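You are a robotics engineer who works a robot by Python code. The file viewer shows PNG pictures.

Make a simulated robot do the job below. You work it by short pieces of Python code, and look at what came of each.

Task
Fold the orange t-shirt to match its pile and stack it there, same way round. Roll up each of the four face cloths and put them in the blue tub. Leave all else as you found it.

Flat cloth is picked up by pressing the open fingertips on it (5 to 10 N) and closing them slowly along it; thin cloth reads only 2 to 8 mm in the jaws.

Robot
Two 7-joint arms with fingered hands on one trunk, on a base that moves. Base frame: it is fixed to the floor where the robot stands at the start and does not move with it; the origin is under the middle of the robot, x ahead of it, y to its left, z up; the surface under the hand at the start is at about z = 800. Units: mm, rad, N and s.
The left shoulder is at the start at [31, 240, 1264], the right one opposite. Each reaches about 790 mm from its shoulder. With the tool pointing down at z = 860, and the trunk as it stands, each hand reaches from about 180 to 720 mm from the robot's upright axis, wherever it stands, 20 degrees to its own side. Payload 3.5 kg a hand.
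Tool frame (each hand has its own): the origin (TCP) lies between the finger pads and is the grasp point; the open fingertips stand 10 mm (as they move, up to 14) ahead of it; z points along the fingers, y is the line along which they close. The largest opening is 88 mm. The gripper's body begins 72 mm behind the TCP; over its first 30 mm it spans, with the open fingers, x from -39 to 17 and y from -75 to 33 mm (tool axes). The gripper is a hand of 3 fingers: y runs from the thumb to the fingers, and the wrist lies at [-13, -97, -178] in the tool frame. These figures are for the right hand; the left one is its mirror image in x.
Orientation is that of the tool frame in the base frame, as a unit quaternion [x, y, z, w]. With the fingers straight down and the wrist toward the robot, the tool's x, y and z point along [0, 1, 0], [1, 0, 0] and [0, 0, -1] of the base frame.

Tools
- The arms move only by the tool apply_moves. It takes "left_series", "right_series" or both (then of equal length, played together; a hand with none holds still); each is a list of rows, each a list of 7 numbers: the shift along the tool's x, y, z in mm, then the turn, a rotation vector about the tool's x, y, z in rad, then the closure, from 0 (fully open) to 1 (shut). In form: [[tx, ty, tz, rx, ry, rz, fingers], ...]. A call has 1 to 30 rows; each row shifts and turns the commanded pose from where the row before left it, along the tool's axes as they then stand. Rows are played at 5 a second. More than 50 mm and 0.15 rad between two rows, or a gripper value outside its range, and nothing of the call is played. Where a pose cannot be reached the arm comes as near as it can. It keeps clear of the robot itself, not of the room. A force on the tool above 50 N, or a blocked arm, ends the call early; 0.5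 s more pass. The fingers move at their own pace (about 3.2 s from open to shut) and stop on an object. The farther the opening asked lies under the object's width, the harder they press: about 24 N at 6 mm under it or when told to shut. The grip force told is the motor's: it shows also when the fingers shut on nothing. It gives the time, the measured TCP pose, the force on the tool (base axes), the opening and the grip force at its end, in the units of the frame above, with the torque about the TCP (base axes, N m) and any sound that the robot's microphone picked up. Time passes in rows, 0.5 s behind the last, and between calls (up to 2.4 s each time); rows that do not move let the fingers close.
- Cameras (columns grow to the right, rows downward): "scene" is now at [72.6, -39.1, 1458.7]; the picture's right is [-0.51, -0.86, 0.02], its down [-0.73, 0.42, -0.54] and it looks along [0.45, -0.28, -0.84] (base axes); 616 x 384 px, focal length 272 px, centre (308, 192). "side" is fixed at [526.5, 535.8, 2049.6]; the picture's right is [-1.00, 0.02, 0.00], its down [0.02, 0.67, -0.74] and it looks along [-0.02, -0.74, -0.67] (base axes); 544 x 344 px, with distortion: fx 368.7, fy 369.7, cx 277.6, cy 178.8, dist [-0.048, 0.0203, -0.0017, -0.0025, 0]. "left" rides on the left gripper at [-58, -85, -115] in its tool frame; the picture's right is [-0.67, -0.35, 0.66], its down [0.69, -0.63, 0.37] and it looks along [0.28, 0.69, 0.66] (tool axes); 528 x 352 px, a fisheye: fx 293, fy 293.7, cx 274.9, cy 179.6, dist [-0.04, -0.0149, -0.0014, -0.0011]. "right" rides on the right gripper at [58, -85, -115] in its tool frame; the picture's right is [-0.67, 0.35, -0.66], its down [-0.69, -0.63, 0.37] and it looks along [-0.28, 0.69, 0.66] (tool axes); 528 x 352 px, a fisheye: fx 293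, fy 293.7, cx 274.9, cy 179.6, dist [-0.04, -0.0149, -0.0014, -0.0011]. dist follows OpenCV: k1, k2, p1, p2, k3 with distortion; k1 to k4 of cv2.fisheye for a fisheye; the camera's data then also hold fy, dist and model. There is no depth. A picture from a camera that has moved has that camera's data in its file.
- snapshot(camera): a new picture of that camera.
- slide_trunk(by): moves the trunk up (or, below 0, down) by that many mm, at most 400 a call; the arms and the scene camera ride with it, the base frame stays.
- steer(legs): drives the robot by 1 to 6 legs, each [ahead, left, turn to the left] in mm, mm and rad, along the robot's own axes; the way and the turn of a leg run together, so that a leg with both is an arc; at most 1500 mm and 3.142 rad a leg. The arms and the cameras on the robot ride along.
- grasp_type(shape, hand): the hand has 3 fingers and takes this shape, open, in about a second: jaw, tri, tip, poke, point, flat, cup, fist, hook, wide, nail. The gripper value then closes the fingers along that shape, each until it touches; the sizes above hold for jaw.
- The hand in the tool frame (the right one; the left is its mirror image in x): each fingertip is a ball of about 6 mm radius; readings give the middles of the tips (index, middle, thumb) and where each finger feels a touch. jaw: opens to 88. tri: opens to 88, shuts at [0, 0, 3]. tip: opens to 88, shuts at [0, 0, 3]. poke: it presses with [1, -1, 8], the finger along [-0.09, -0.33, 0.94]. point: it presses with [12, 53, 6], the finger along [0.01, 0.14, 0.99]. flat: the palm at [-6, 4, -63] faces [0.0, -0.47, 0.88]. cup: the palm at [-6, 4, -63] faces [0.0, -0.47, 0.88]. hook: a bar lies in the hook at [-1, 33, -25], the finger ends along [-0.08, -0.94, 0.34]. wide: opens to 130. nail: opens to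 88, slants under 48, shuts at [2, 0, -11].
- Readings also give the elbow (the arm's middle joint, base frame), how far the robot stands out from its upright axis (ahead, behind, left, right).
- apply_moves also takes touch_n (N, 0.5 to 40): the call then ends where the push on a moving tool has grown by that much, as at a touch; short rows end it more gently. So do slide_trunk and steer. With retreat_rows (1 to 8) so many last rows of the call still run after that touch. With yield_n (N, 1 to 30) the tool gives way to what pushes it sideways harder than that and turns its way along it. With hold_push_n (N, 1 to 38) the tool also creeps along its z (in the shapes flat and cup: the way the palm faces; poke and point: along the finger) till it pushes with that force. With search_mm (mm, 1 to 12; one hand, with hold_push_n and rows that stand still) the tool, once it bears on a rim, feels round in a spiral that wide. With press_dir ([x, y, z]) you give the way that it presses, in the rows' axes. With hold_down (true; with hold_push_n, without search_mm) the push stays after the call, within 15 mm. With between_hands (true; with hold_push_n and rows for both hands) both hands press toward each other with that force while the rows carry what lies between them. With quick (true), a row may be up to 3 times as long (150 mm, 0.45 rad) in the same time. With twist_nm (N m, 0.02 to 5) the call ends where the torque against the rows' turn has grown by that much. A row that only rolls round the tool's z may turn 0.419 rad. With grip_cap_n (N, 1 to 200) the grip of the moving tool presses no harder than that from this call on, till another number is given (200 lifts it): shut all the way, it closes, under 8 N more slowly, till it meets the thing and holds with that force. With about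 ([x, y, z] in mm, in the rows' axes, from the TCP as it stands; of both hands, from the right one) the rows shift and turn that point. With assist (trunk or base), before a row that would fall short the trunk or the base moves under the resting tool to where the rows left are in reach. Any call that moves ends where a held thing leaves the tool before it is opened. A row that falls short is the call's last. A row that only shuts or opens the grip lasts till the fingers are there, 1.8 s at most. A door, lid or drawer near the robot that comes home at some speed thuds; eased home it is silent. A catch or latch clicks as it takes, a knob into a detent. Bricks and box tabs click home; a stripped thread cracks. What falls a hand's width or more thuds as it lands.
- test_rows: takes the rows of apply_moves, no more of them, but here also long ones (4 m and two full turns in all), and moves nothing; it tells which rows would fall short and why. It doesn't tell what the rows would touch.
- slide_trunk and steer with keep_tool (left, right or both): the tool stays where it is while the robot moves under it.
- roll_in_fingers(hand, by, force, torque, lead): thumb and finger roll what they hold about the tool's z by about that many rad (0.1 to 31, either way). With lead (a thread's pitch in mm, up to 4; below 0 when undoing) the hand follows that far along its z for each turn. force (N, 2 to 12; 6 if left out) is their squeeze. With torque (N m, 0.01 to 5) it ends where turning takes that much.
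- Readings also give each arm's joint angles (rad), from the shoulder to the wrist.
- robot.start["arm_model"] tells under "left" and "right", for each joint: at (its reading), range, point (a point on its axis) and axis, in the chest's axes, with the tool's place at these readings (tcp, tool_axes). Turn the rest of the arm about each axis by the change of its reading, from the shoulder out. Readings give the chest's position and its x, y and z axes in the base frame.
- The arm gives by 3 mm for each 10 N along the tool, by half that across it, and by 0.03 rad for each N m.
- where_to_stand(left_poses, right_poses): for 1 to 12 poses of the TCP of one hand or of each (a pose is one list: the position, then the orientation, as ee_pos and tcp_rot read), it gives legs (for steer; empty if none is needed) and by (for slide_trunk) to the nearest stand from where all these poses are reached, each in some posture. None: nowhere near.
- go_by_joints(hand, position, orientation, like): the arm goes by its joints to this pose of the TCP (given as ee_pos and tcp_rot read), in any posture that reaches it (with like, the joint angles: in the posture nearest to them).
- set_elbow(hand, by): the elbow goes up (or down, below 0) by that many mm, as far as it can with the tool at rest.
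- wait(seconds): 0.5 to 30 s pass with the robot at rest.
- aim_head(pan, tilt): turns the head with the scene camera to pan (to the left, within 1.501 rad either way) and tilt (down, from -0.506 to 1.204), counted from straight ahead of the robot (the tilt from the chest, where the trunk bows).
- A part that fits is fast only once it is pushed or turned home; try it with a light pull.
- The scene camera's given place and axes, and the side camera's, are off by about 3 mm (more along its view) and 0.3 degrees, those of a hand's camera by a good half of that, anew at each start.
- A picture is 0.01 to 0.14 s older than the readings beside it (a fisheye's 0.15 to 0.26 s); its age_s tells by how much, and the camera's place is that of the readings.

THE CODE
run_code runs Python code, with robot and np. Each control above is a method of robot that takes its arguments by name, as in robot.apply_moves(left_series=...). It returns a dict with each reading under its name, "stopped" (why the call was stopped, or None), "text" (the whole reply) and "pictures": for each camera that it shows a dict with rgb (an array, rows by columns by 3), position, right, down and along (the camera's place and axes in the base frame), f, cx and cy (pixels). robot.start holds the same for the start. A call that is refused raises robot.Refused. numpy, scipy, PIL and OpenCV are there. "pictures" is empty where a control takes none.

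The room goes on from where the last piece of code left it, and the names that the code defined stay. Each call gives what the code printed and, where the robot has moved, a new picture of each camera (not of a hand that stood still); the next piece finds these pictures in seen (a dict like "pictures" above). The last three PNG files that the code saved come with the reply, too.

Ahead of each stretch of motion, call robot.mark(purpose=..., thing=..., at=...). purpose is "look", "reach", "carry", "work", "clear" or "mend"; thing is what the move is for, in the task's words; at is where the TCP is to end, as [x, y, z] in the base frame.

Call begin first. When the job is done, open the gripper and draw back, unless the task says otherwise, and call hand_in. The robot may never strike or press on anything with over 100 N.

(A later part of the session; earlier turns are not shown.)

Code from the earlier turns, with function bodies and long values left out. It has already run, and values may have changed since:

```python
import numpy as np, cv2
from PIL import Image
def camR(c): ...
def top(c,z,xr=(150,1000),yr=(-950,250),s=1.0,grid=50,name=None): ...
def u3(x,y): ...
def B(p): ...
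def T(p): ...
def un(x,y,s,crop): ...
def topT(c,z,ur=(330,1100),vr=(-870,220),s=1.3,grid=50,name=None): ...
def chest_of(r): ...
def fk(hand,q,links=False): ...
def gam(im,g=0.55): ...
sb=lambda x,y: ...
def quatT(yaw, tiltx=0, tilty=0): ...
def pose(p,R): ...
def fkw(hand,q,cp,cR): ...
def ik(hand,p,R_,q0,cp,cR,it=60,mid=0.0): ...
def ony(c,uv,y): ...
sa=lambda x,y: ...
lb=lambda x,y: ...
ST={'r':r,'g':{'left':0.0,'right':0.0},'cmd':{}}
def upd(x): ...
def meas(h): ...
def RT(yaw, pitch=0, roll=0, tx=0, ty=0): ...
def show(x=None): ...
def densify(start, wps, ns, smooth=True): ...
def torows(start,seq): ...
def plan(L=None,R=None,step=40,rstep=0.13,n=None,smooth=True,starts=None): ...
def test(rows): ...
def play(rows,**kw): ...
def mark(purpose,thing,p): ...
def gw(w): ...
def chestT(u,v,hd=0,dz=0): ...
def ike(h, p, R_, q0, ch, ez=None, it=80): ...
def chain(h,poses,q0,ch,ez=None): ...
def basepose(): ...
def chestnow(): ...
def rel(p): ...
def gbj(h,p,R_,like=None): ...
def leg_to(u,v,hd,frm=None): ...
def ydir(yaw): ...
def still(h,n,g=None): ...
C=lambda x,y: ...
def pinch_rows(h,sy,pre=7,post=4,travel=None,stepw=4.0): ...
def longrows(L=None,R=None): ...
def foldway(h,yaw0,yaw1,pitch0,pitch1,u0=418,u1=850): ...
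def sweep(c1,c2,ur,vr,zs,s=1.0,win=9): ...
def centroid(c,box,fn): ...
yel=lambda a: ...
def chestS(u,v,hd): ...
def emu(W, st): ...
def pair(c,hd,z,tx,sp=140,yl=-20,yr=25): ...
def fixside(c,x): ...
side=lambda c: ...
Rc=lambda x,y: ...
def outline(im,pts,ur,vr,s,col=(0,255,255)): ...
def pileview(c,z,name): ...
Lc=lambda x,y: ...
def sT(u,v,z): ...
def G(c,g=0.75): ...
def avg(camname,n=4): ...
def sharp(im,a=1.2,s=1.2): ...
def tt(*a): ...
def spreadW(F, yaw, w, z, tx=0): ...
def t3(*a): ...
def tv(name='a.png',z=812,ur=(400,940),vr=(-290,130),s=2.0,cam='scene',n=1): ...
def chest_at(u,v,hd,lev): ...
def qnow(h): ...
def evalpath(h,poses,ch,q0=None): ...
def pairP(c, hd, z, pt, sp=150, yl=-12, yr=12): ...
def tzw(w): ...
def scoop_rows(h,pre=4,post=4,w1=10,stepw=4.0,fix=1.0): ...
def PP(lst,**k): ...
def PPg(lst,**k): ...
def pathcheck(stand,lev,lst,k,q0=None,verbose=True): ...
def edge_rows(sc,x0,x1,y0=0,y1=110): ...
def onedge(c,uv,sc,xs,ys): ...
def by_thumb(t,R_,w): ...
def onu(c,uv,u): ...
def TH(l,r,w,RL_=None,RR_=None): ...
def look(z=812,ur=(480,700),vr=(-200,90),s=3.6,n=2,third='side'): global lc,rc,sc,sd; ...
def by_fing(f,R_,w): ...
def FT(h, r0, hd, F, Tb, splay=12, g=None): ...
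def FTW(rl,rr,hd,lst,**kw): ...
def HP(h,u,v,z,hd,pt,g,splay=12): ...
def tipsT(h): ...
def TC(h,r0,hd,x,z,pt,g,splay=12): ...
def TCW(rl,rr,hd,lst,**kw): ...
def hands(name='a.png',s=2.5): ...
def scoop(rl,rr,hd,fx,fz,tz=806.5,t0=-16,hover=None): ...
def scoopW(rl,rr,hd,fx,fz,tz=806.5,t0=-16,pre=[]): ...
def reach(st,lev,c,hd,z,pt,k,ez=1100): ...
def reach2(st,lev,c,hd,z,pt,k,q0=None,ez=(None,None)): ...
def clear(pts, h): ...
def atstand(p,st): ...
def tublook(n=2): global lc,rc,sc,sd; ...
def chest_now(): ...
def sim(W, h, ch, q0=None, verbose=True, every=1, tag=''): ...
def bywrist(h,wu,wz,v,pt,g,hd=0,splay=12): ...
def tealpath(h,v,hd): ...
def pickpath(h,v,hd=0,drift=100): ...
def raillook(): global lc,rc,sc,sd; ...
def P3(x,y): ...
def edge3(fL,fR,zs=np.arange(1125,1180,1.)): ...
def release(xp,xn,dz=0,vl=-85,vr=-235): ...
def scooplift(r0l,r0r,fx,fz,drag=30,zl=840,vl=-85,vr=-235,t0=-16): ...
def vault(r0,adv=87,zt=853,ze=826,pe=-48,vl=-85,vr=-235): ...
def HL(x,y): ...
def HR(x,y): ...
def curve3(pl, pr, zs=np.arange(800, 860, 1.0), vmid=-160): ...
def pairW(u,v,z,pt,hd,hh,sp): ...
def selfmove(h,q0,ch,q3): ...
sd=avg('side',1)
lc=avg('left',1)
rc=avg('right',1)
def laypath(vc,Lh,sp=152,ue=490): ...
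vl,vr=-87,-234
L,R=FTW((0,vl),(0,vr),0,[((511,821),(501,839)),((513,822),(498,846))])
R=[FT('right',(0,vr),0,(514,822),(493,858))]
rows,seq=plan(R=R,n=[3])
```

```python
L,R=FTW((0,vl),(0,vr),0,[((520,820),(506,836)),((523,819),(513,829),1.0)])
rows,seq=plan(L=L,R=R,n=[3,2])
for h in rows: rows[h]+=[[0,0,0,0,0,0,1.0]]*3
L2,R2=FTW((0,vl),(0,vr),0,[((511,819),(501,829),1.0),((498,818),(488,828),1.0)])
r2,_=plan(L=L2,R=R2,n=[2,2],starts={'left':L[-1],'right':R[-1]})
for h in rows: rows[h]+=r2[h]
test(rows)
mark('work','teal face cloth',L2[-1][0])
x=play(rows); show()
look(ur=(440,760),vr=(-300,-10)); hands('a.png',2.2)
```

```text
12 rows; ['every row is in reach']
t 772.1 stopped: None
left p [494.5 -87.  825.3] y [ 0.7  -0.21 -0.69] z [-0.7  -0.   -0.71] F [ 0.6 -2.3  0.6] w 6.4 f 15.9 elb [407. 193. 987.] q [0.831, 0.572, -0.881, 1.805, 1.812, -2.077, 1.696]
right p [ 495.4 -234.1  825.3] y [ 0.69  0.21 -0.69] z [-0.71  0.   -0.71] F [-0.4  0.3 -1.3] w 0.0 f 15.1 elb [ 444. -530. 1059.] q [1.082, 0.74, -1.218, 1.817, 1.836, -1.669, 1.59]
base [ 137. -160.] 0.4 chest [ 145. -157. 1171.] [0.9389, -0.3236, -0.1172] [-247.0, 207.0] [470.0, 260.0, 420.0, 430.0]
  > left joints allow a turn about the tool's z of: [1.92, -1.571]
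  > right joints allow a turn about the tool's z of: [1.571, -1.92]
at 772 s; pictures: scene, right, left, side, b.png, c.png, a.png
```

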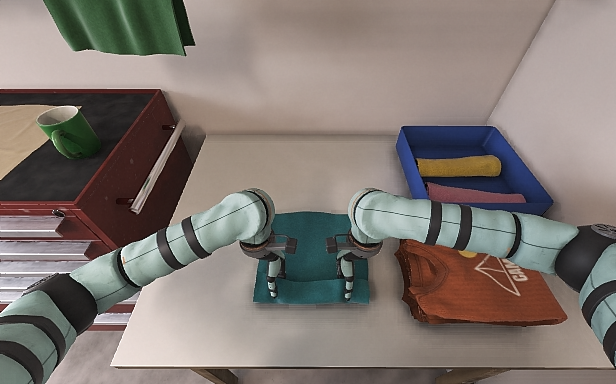

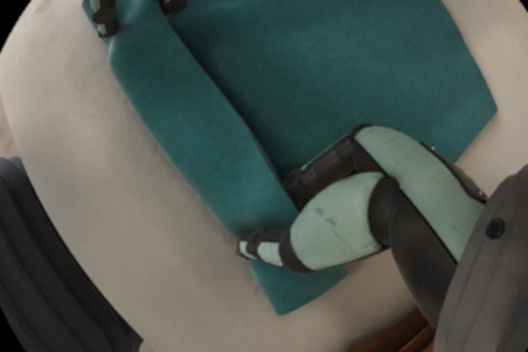

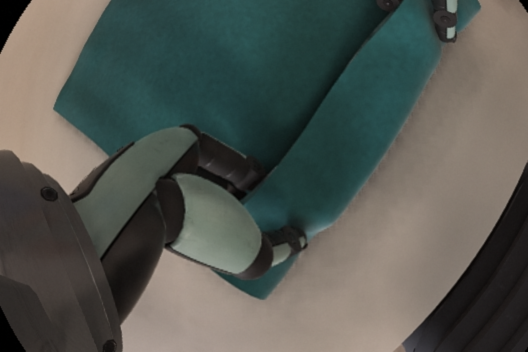

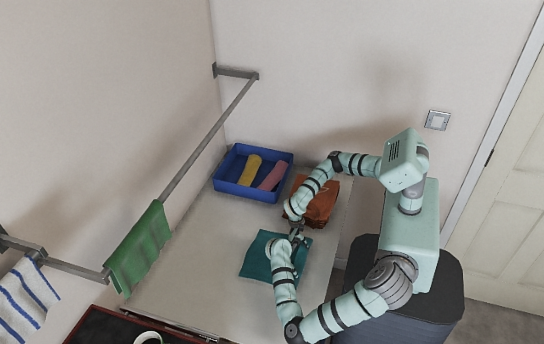

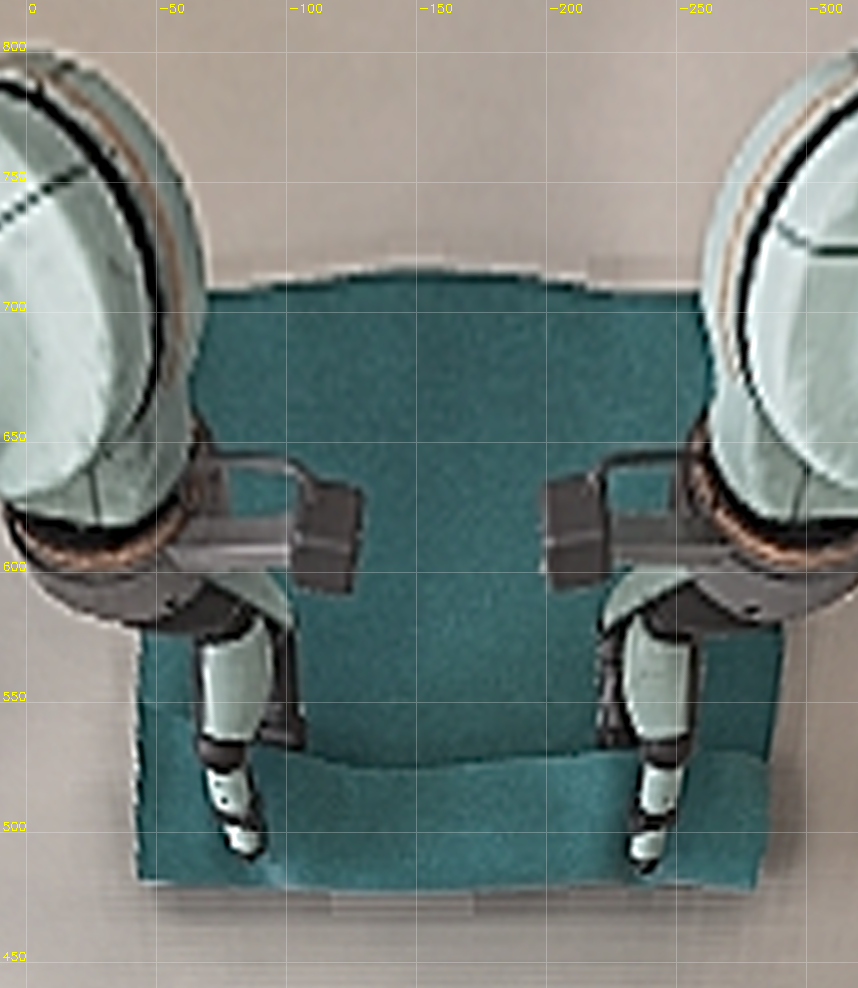

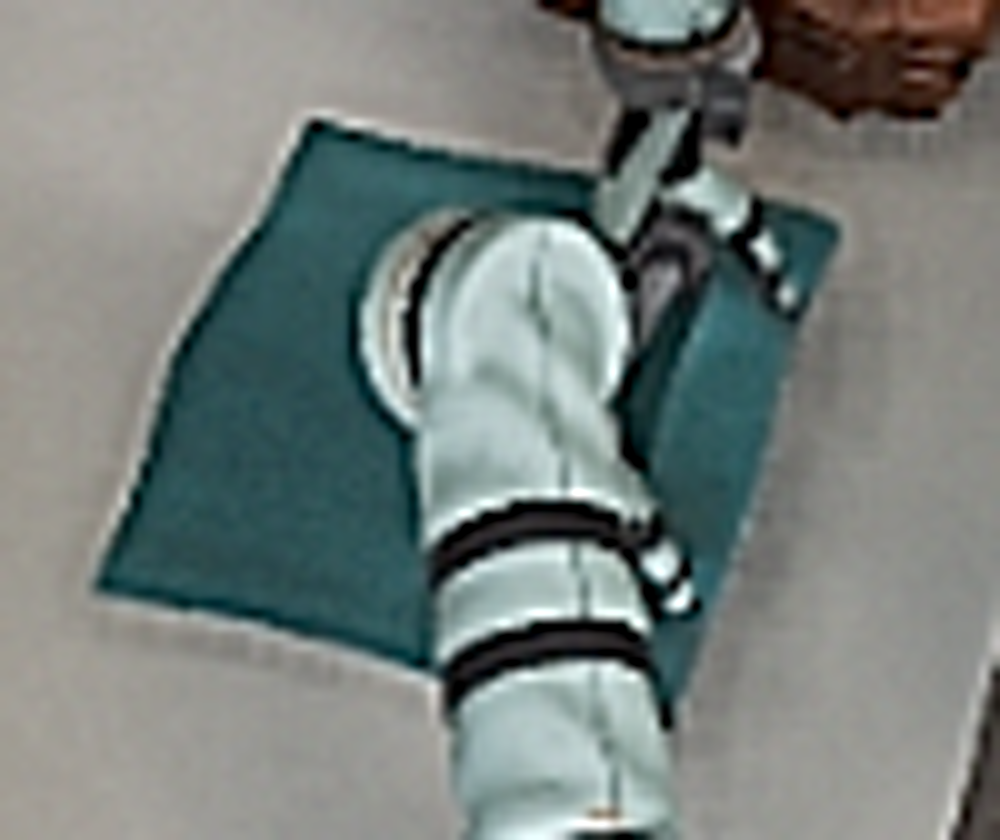

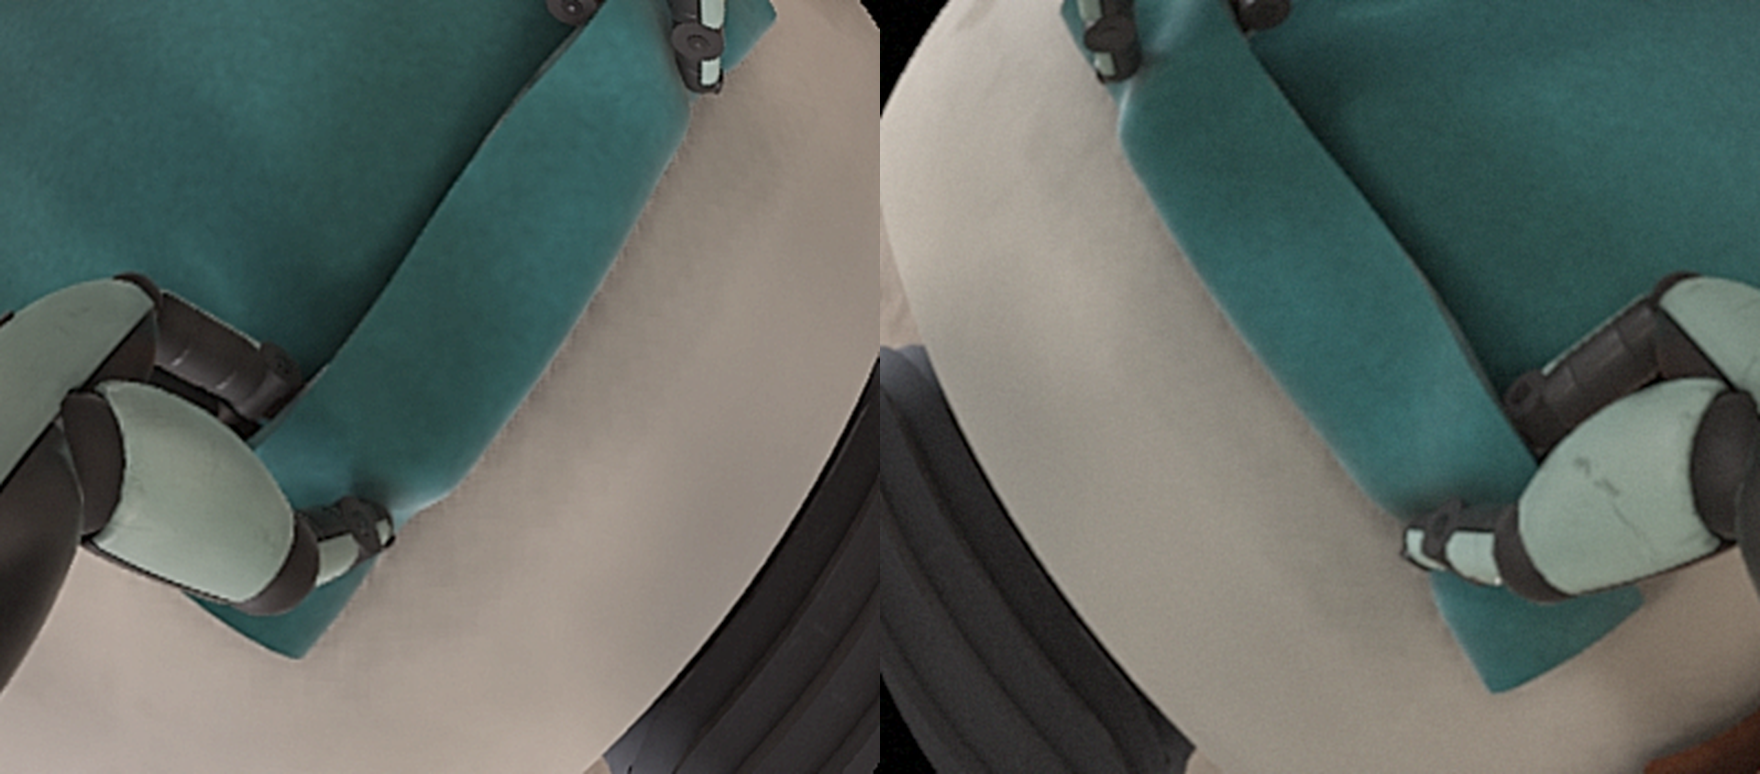

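```python
L,R=FTW((0,vl),(0,vr),0,[((505,818),(491,830)),((522,818),(495,829)),((544,822),(498,827)),((545,850),(496,849)),((512,854),(463,840))])
rows,seq=plan(L=L,R=R,n=[2,3,3,3,3])
test(rows)
mark('clear','teal face cloth',L[-1][0])
x=play(rows); show()
look(ur=(440,760),vr=(-300,-10)); hands('a.png',2.2)
```

```text
14 rows; ['every row is in reach']
t 775.7 stopped: None
left p [487.3 -87.8 850. ] y [ 0.94 -0.21  0.26] z [ 0.27 -0.   -0.96] F [-0.3  0.1  0.3] w 38.3 f 0.0 elb [323. 224. 936.] q [0.524, 0.627, -1.152, 2.389, 0.387, -1.962, 1.791]
right p [ 487.2 -233.7  849.6] y [0.94 0.21 0.26] z [ 0.27 -0.   -0.96] F [-2.8  0.7  1.4] w 40.0 f 0.1 elb [ 387. -551.  994.] q [0.806, 0.74, -1.412, 2.409, 0.525, -2.037, 2.133]
base [ 137. -160.] 0.4 chest [ 145. -157. 1171.] [0.9389, -0.3236, -0.1168] [-247.0, 207.0] [400.0, 260.0, 450.0, 460.0]
  > left joints allow a turn about the tool's z of: [1.745, -1.047]
  > right joints allow a turn about the tool's z of: [1.222, -2.967]
at 776 s; pictures: scene, right, left, side, b.png, c.png, a.png
```

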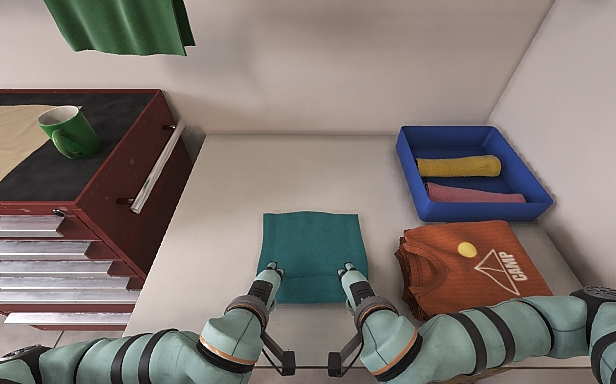

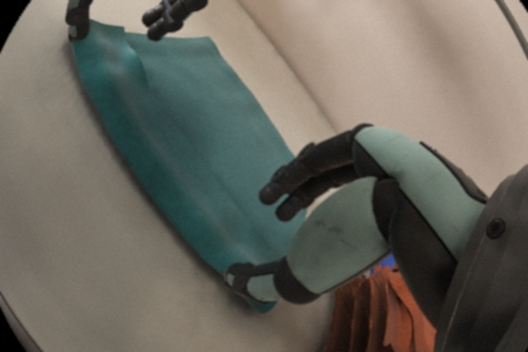

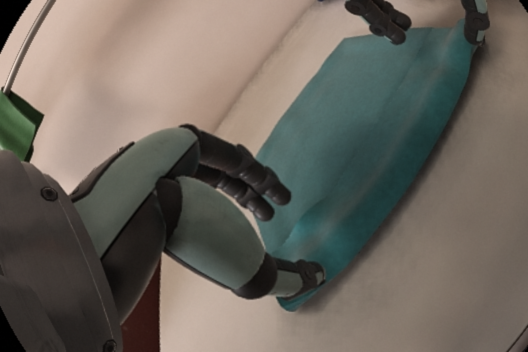

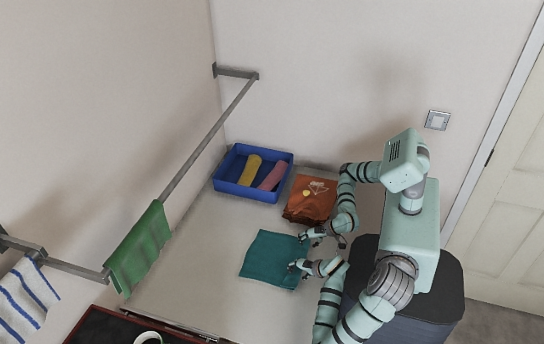

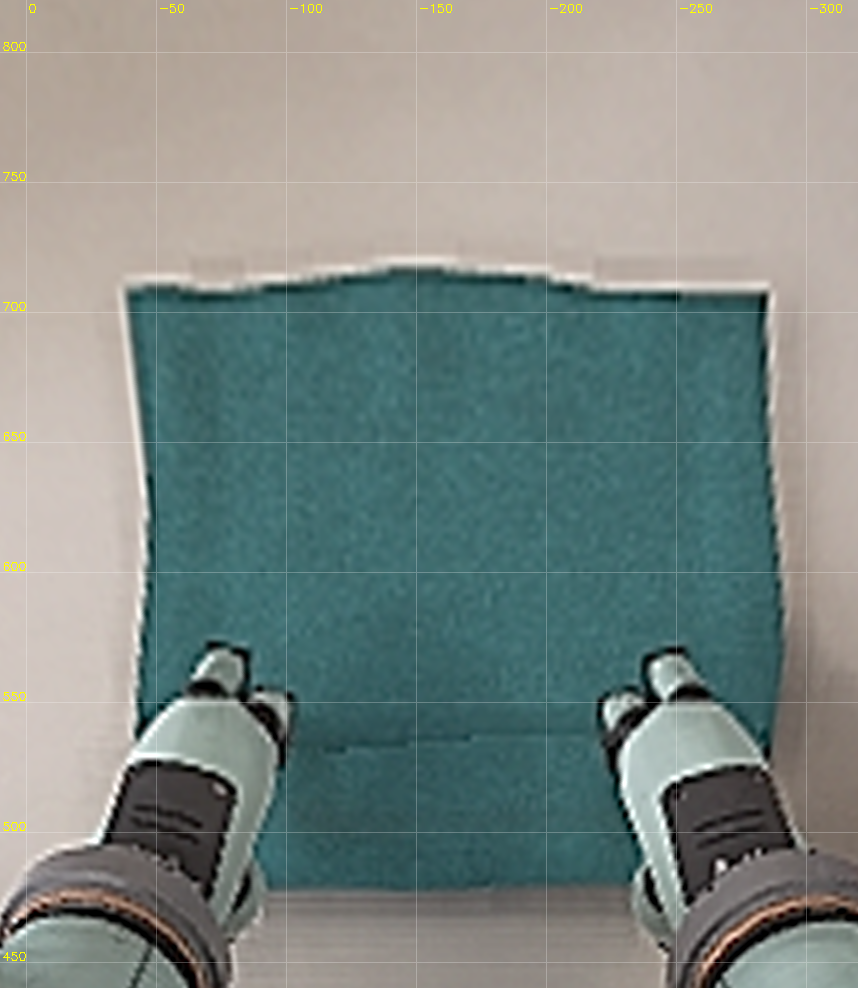

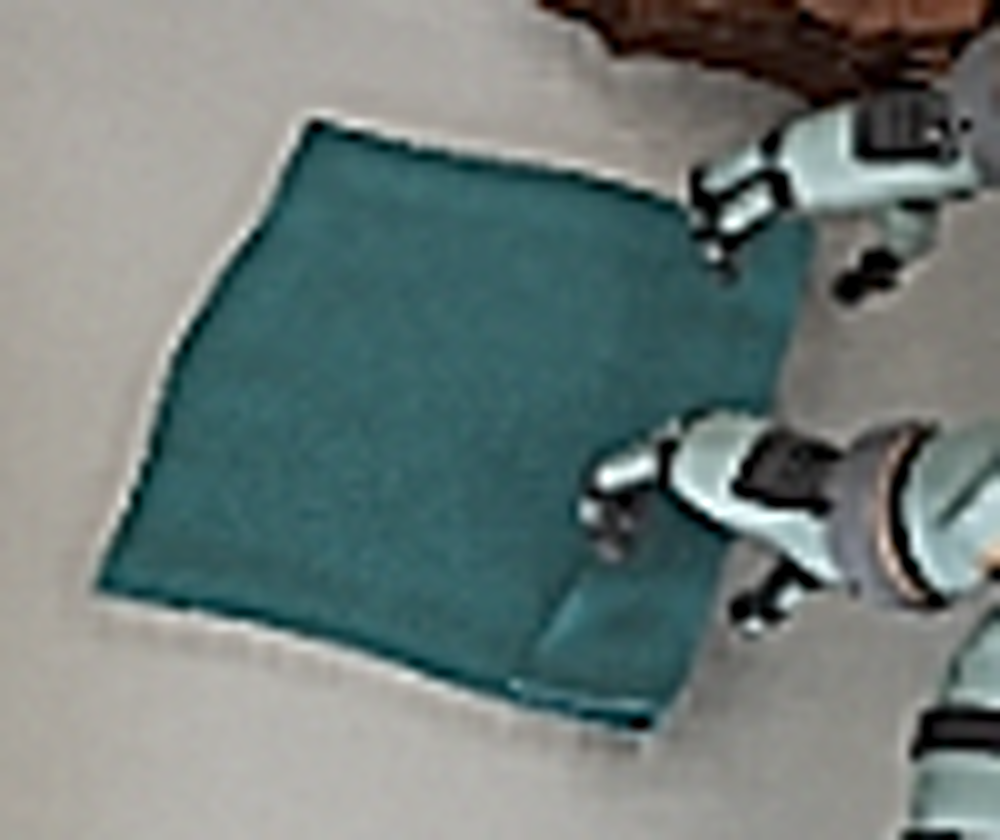

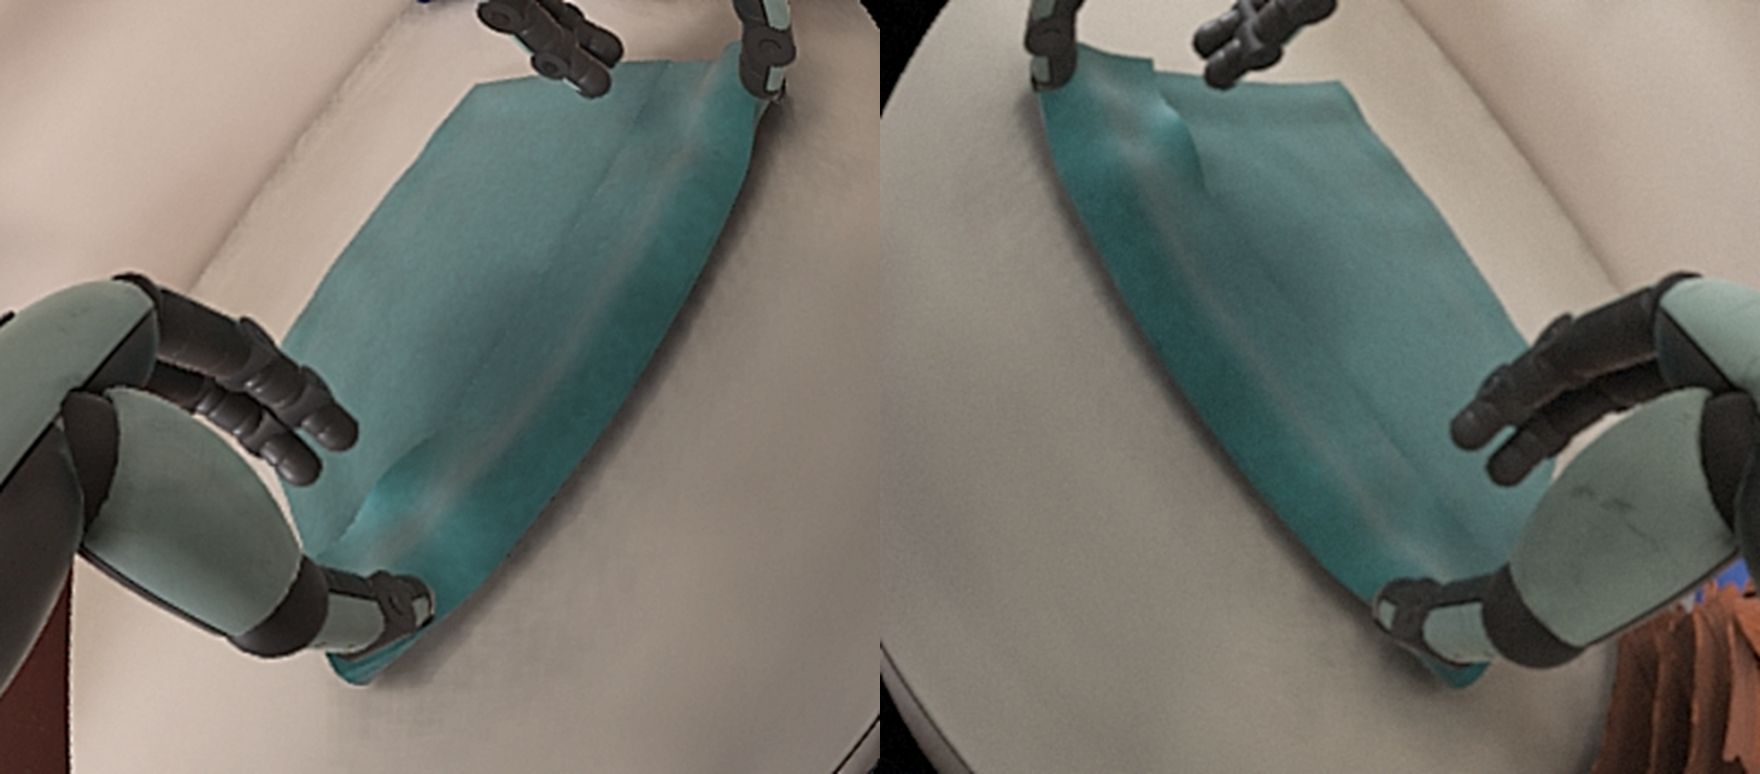

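```python
vl,vr=-87,-237
r=479
rows,L,R=scoop((r,vl),(r,vr),0,23,816)
L2,R2=TCW((r,vl),(r,vr),0,[(8,821,22,1.0),(-14,826,18,1.0),(-19,833,10,1.0)])
r2,_=plan(L=L2,R=R2,n=[2,3,2],starts={'left':L[-1],'right':R[-1]})
for h in rows: rows[h]+=r2[h]
test(rows)
mark('work','teal face cloth',L2[-1][0])
x=play(rows); show()
look(ur=(420,760),vr=(-300,-10)); hands('a.png',2.2)
```

```text
19 rows; ['every row is in reach']
t 780.0 stopped: None
left p [459.8 -86.3 832.6] y [ 0.96 -0.21  0.17] z [ 0.17  0.01 -0.98] F [-0.1 -0.7 -1.9] w 5.2 f 16.0 elb [304. 224. 926.] q [0.459, 0.611, -1.15, 2.403, 0.44, -1.993, 1.785]
right p [ 460.1 -237.6  832.9] y [0.96 0.21 0.18] z [ 0.18  0.   -0.98] F [-1.9  1.1  0.6] w 0.0 f 2.8 elb [ 371. -555.  983.] q [0.742, 0.742, -1.408, 2.429, 0.559, -2.039, 2.136]
base [ 137. -160.] 0.4 chest [ 144. -158. 1171.] [0.939, -0.3236, -0.1164] [-247.0, 207.0] [360.0, 260.0, 450.0, 460.0]
  > left joints allow a turn about the tool's z of: [1.745, -1.047]
  > right joints allow a turn about the tool's z of: [1.222, -2.967]
at 782 s; pictures: scene, right, left, side, b.png, c.png, a.png
```

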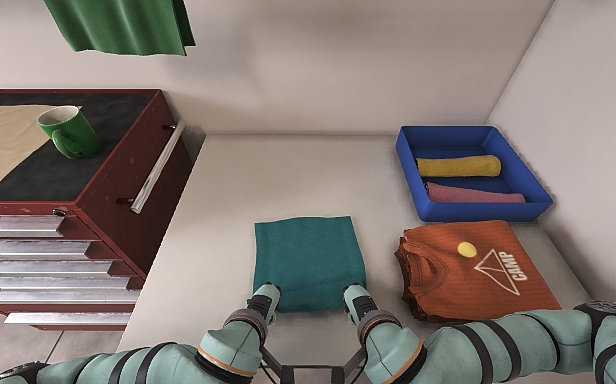

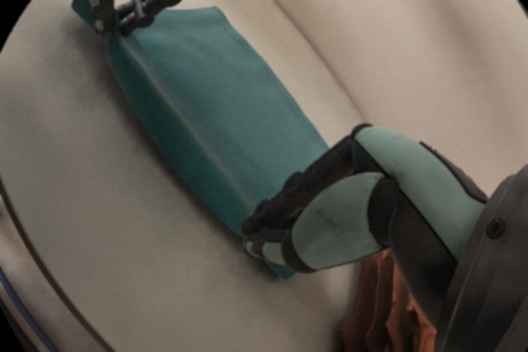

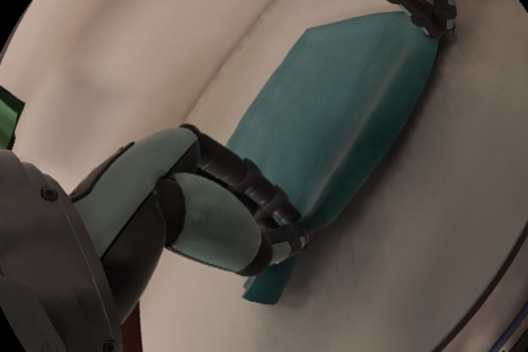

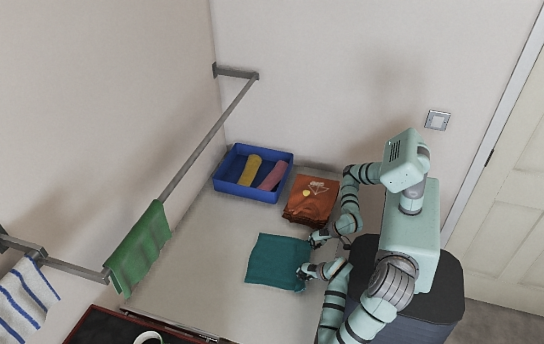

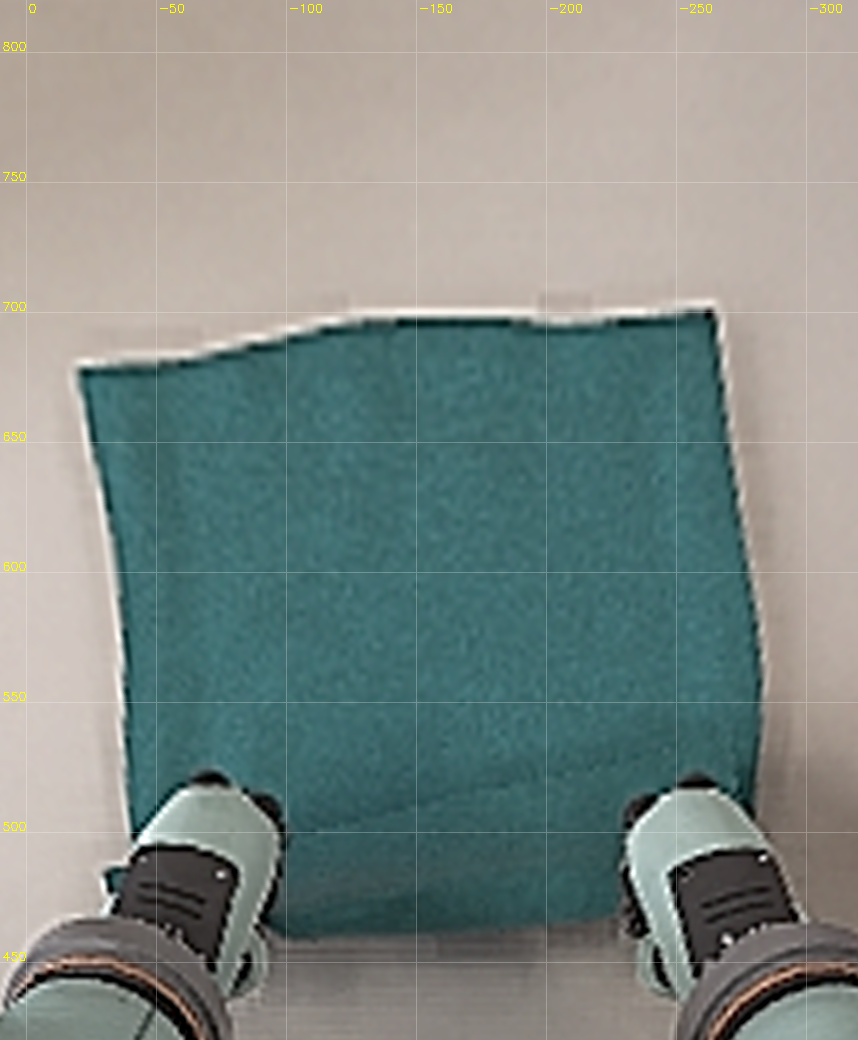

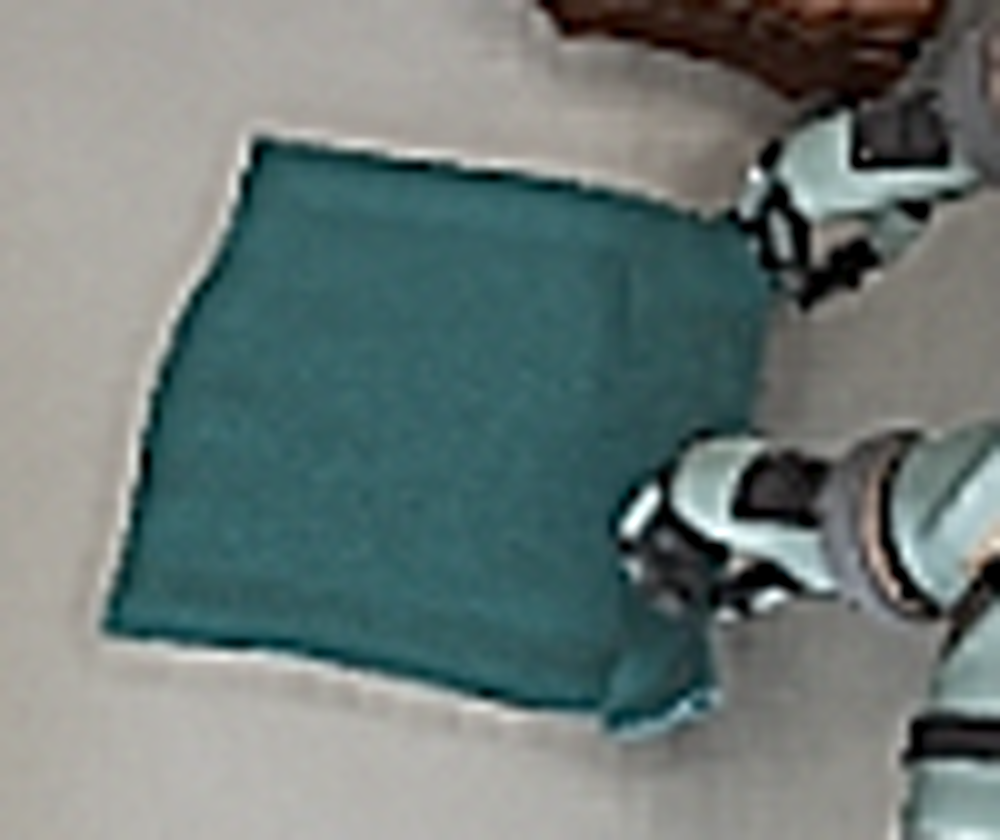

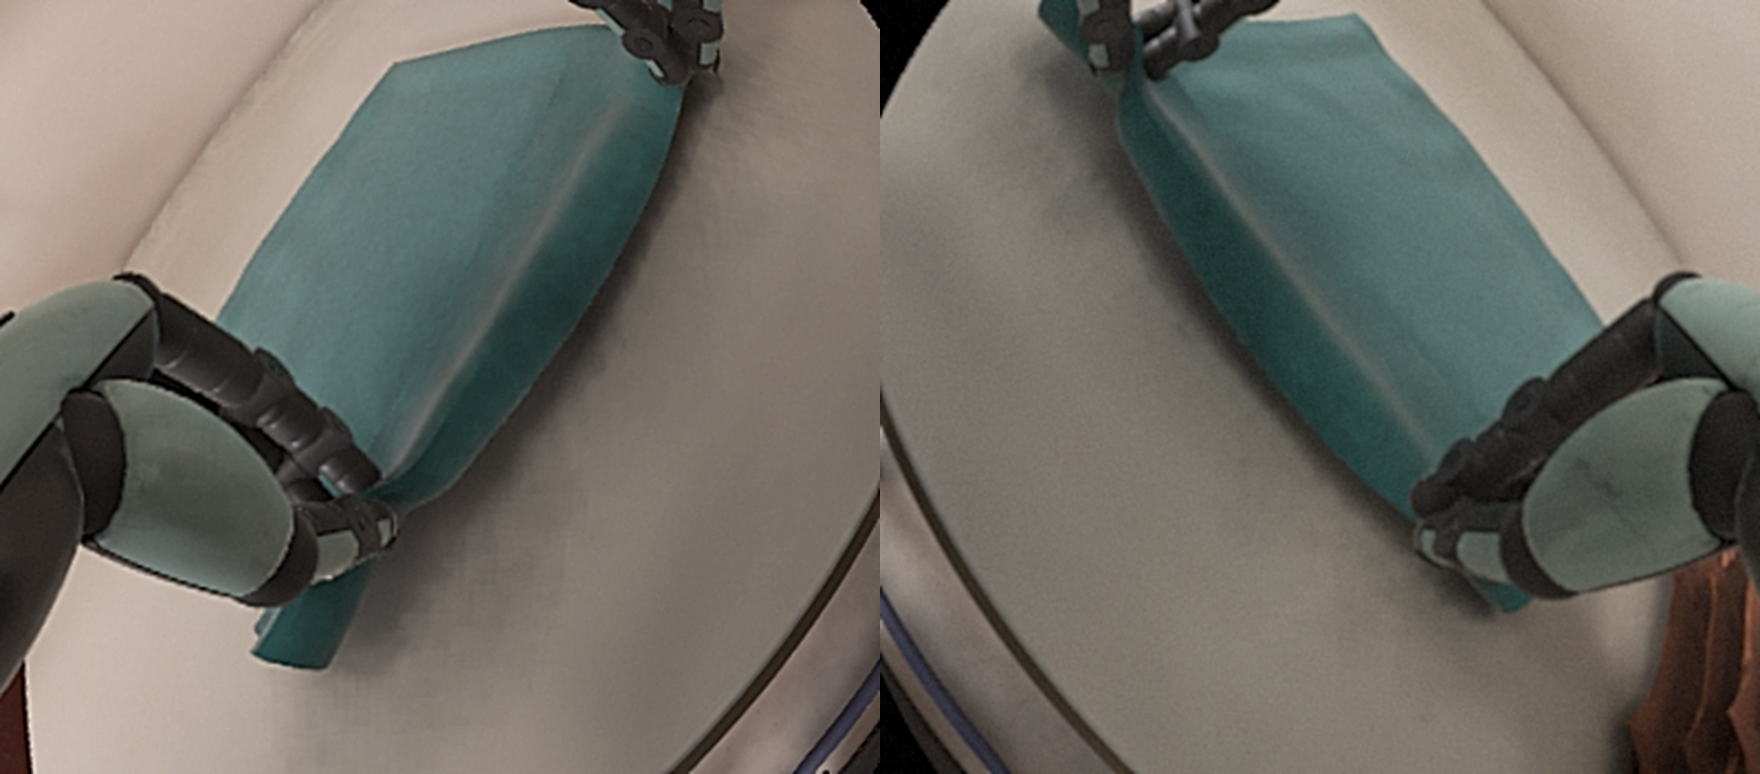

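```python
ims=[]
for c in (lc,rc,side(sd)):
    d=dict(c); d['rgb']=gam(sharp(c['rgb']),0.7); ims.append(topT(d,812,(420,600),(-310,-130),3.2,grid=20))
Image.fromarray(np.hstack(ims).astype(np.uint8)).save('a.png')
print(T(lc['position']),T(rc['position']))
print([l for l in ST['r']['text'].split('\n') if 'fingertips' in l or 'touch' in l])
```

```text
[ 346.20633371 -126.05452987  929.7       ] [ 344.71722279 -199.37834966  929.4       ]
['left_fingertips: [[-4.9, 9.0, 2.9], [9.2, 7.1, 2.6], [-1.6, -5.2, 1.1]]', 'right_fingertips: [[6.0, 0.3, 3.0], [-10.1, 1.8, 4.1], [-0.8, -5.1, 3.1]]']
at 782 s; pictures: a.png
```

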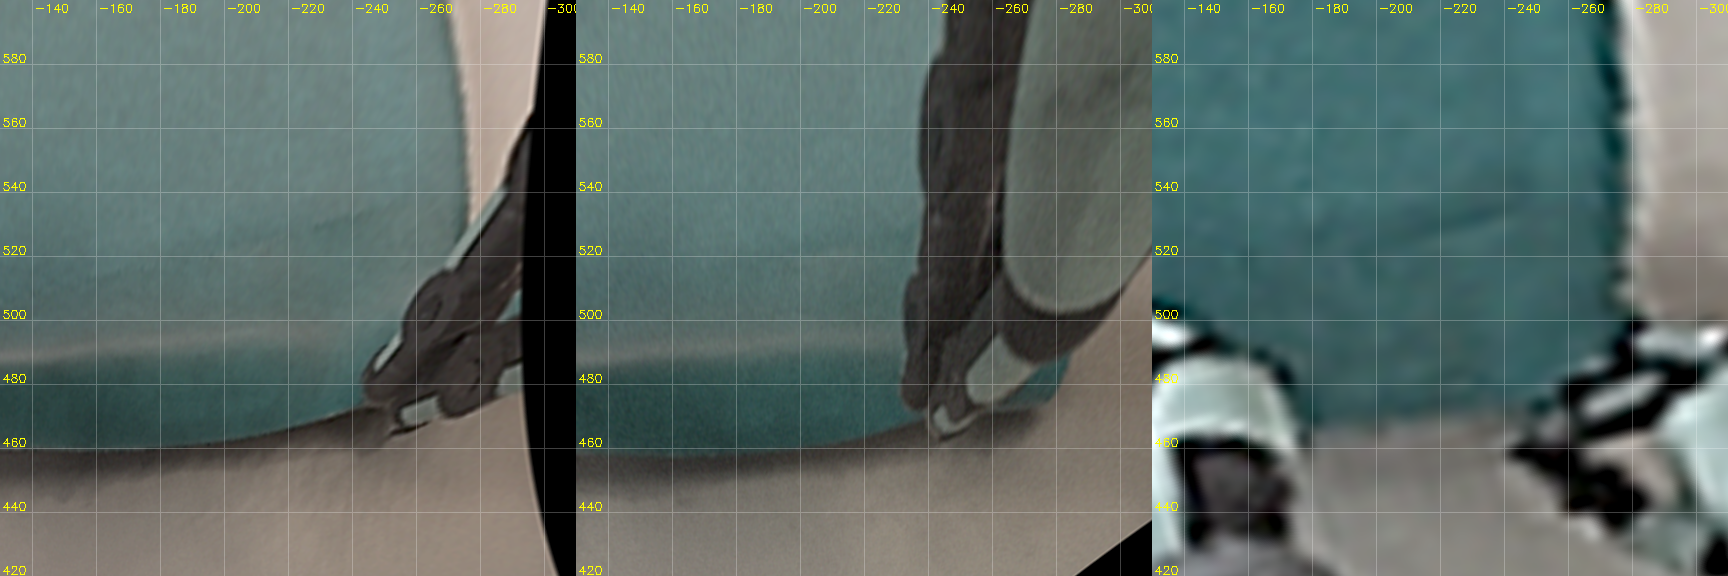

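```python
rr=(476,-231); hd=5
w=[((18,837),(-22,826)),((26,824),(-16,814.5)),((24,815),(-16,806.5)),((24,814),(-7.5,806.5)),((24,813.7),(1,806.7)),((22,813.5),(4,807.2),1.0)]
_,R=FTW(rr,rr,hd,w)
rows,seq=plan(R=R,n=[5,2,2,2,2,1],smooth=False)
rows['right']+=[[0,0,0,0,0,0,1.0]]*3
R2=[HP('right',484,-232,820,4,20,1.0),HP('right',466,-233,826,2,17,1.0),HP('right',460,-233.5,833,0,10,1.0)]
r2,_=plan(R=R2,n=[2,3,2],starts={'right':R[-1]})
rows['right']+=r2['right']
test(rows)
mark('mend','teal face cloth',R2[-1][0])
x=play(rows); show()
look(ur=(420,760),vr=(-300,-10)); hands('a.png',2.2)
```

```text
24 rows; ['every row is in reach']
t 787.2 stopped: None
left p [460.  -86.3 833.2] y [ 0.96 -0.21  0.17] z [ 0.18  0.   -0.98] F [ 0.2 -1.6 -1.4] w 5.2 f 16.6 elb [304. 223. 926.] q [0.459, 0.611, -1.15, 2.403, 0.44, -1.995, 1.787]
right p [ 459.6 -232.4  833.4] y [0.96 0.2  0.17] z [ 0.17 -0.   -0.98] F [-1.5  0.6 -0.2] w 6.4 f 15.7 elb [ 365. -549.  972.] q [0.707, 0.709, -1.367, 2.419, 0.572, -2.063, 2.101]
base [ 137. -160.] 0.4 chest [ 144. -157. 1171.] [0.939, -0.3237, -0.1162] [-247.0, 207.0] [360.0, 260.0, 450.0, 450.0]
  > right joints allow a turn about the tool's z of: [1.222, -2.967]
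at 787 s; pictures: scene, right, side, b.png, c.png, a.png
```

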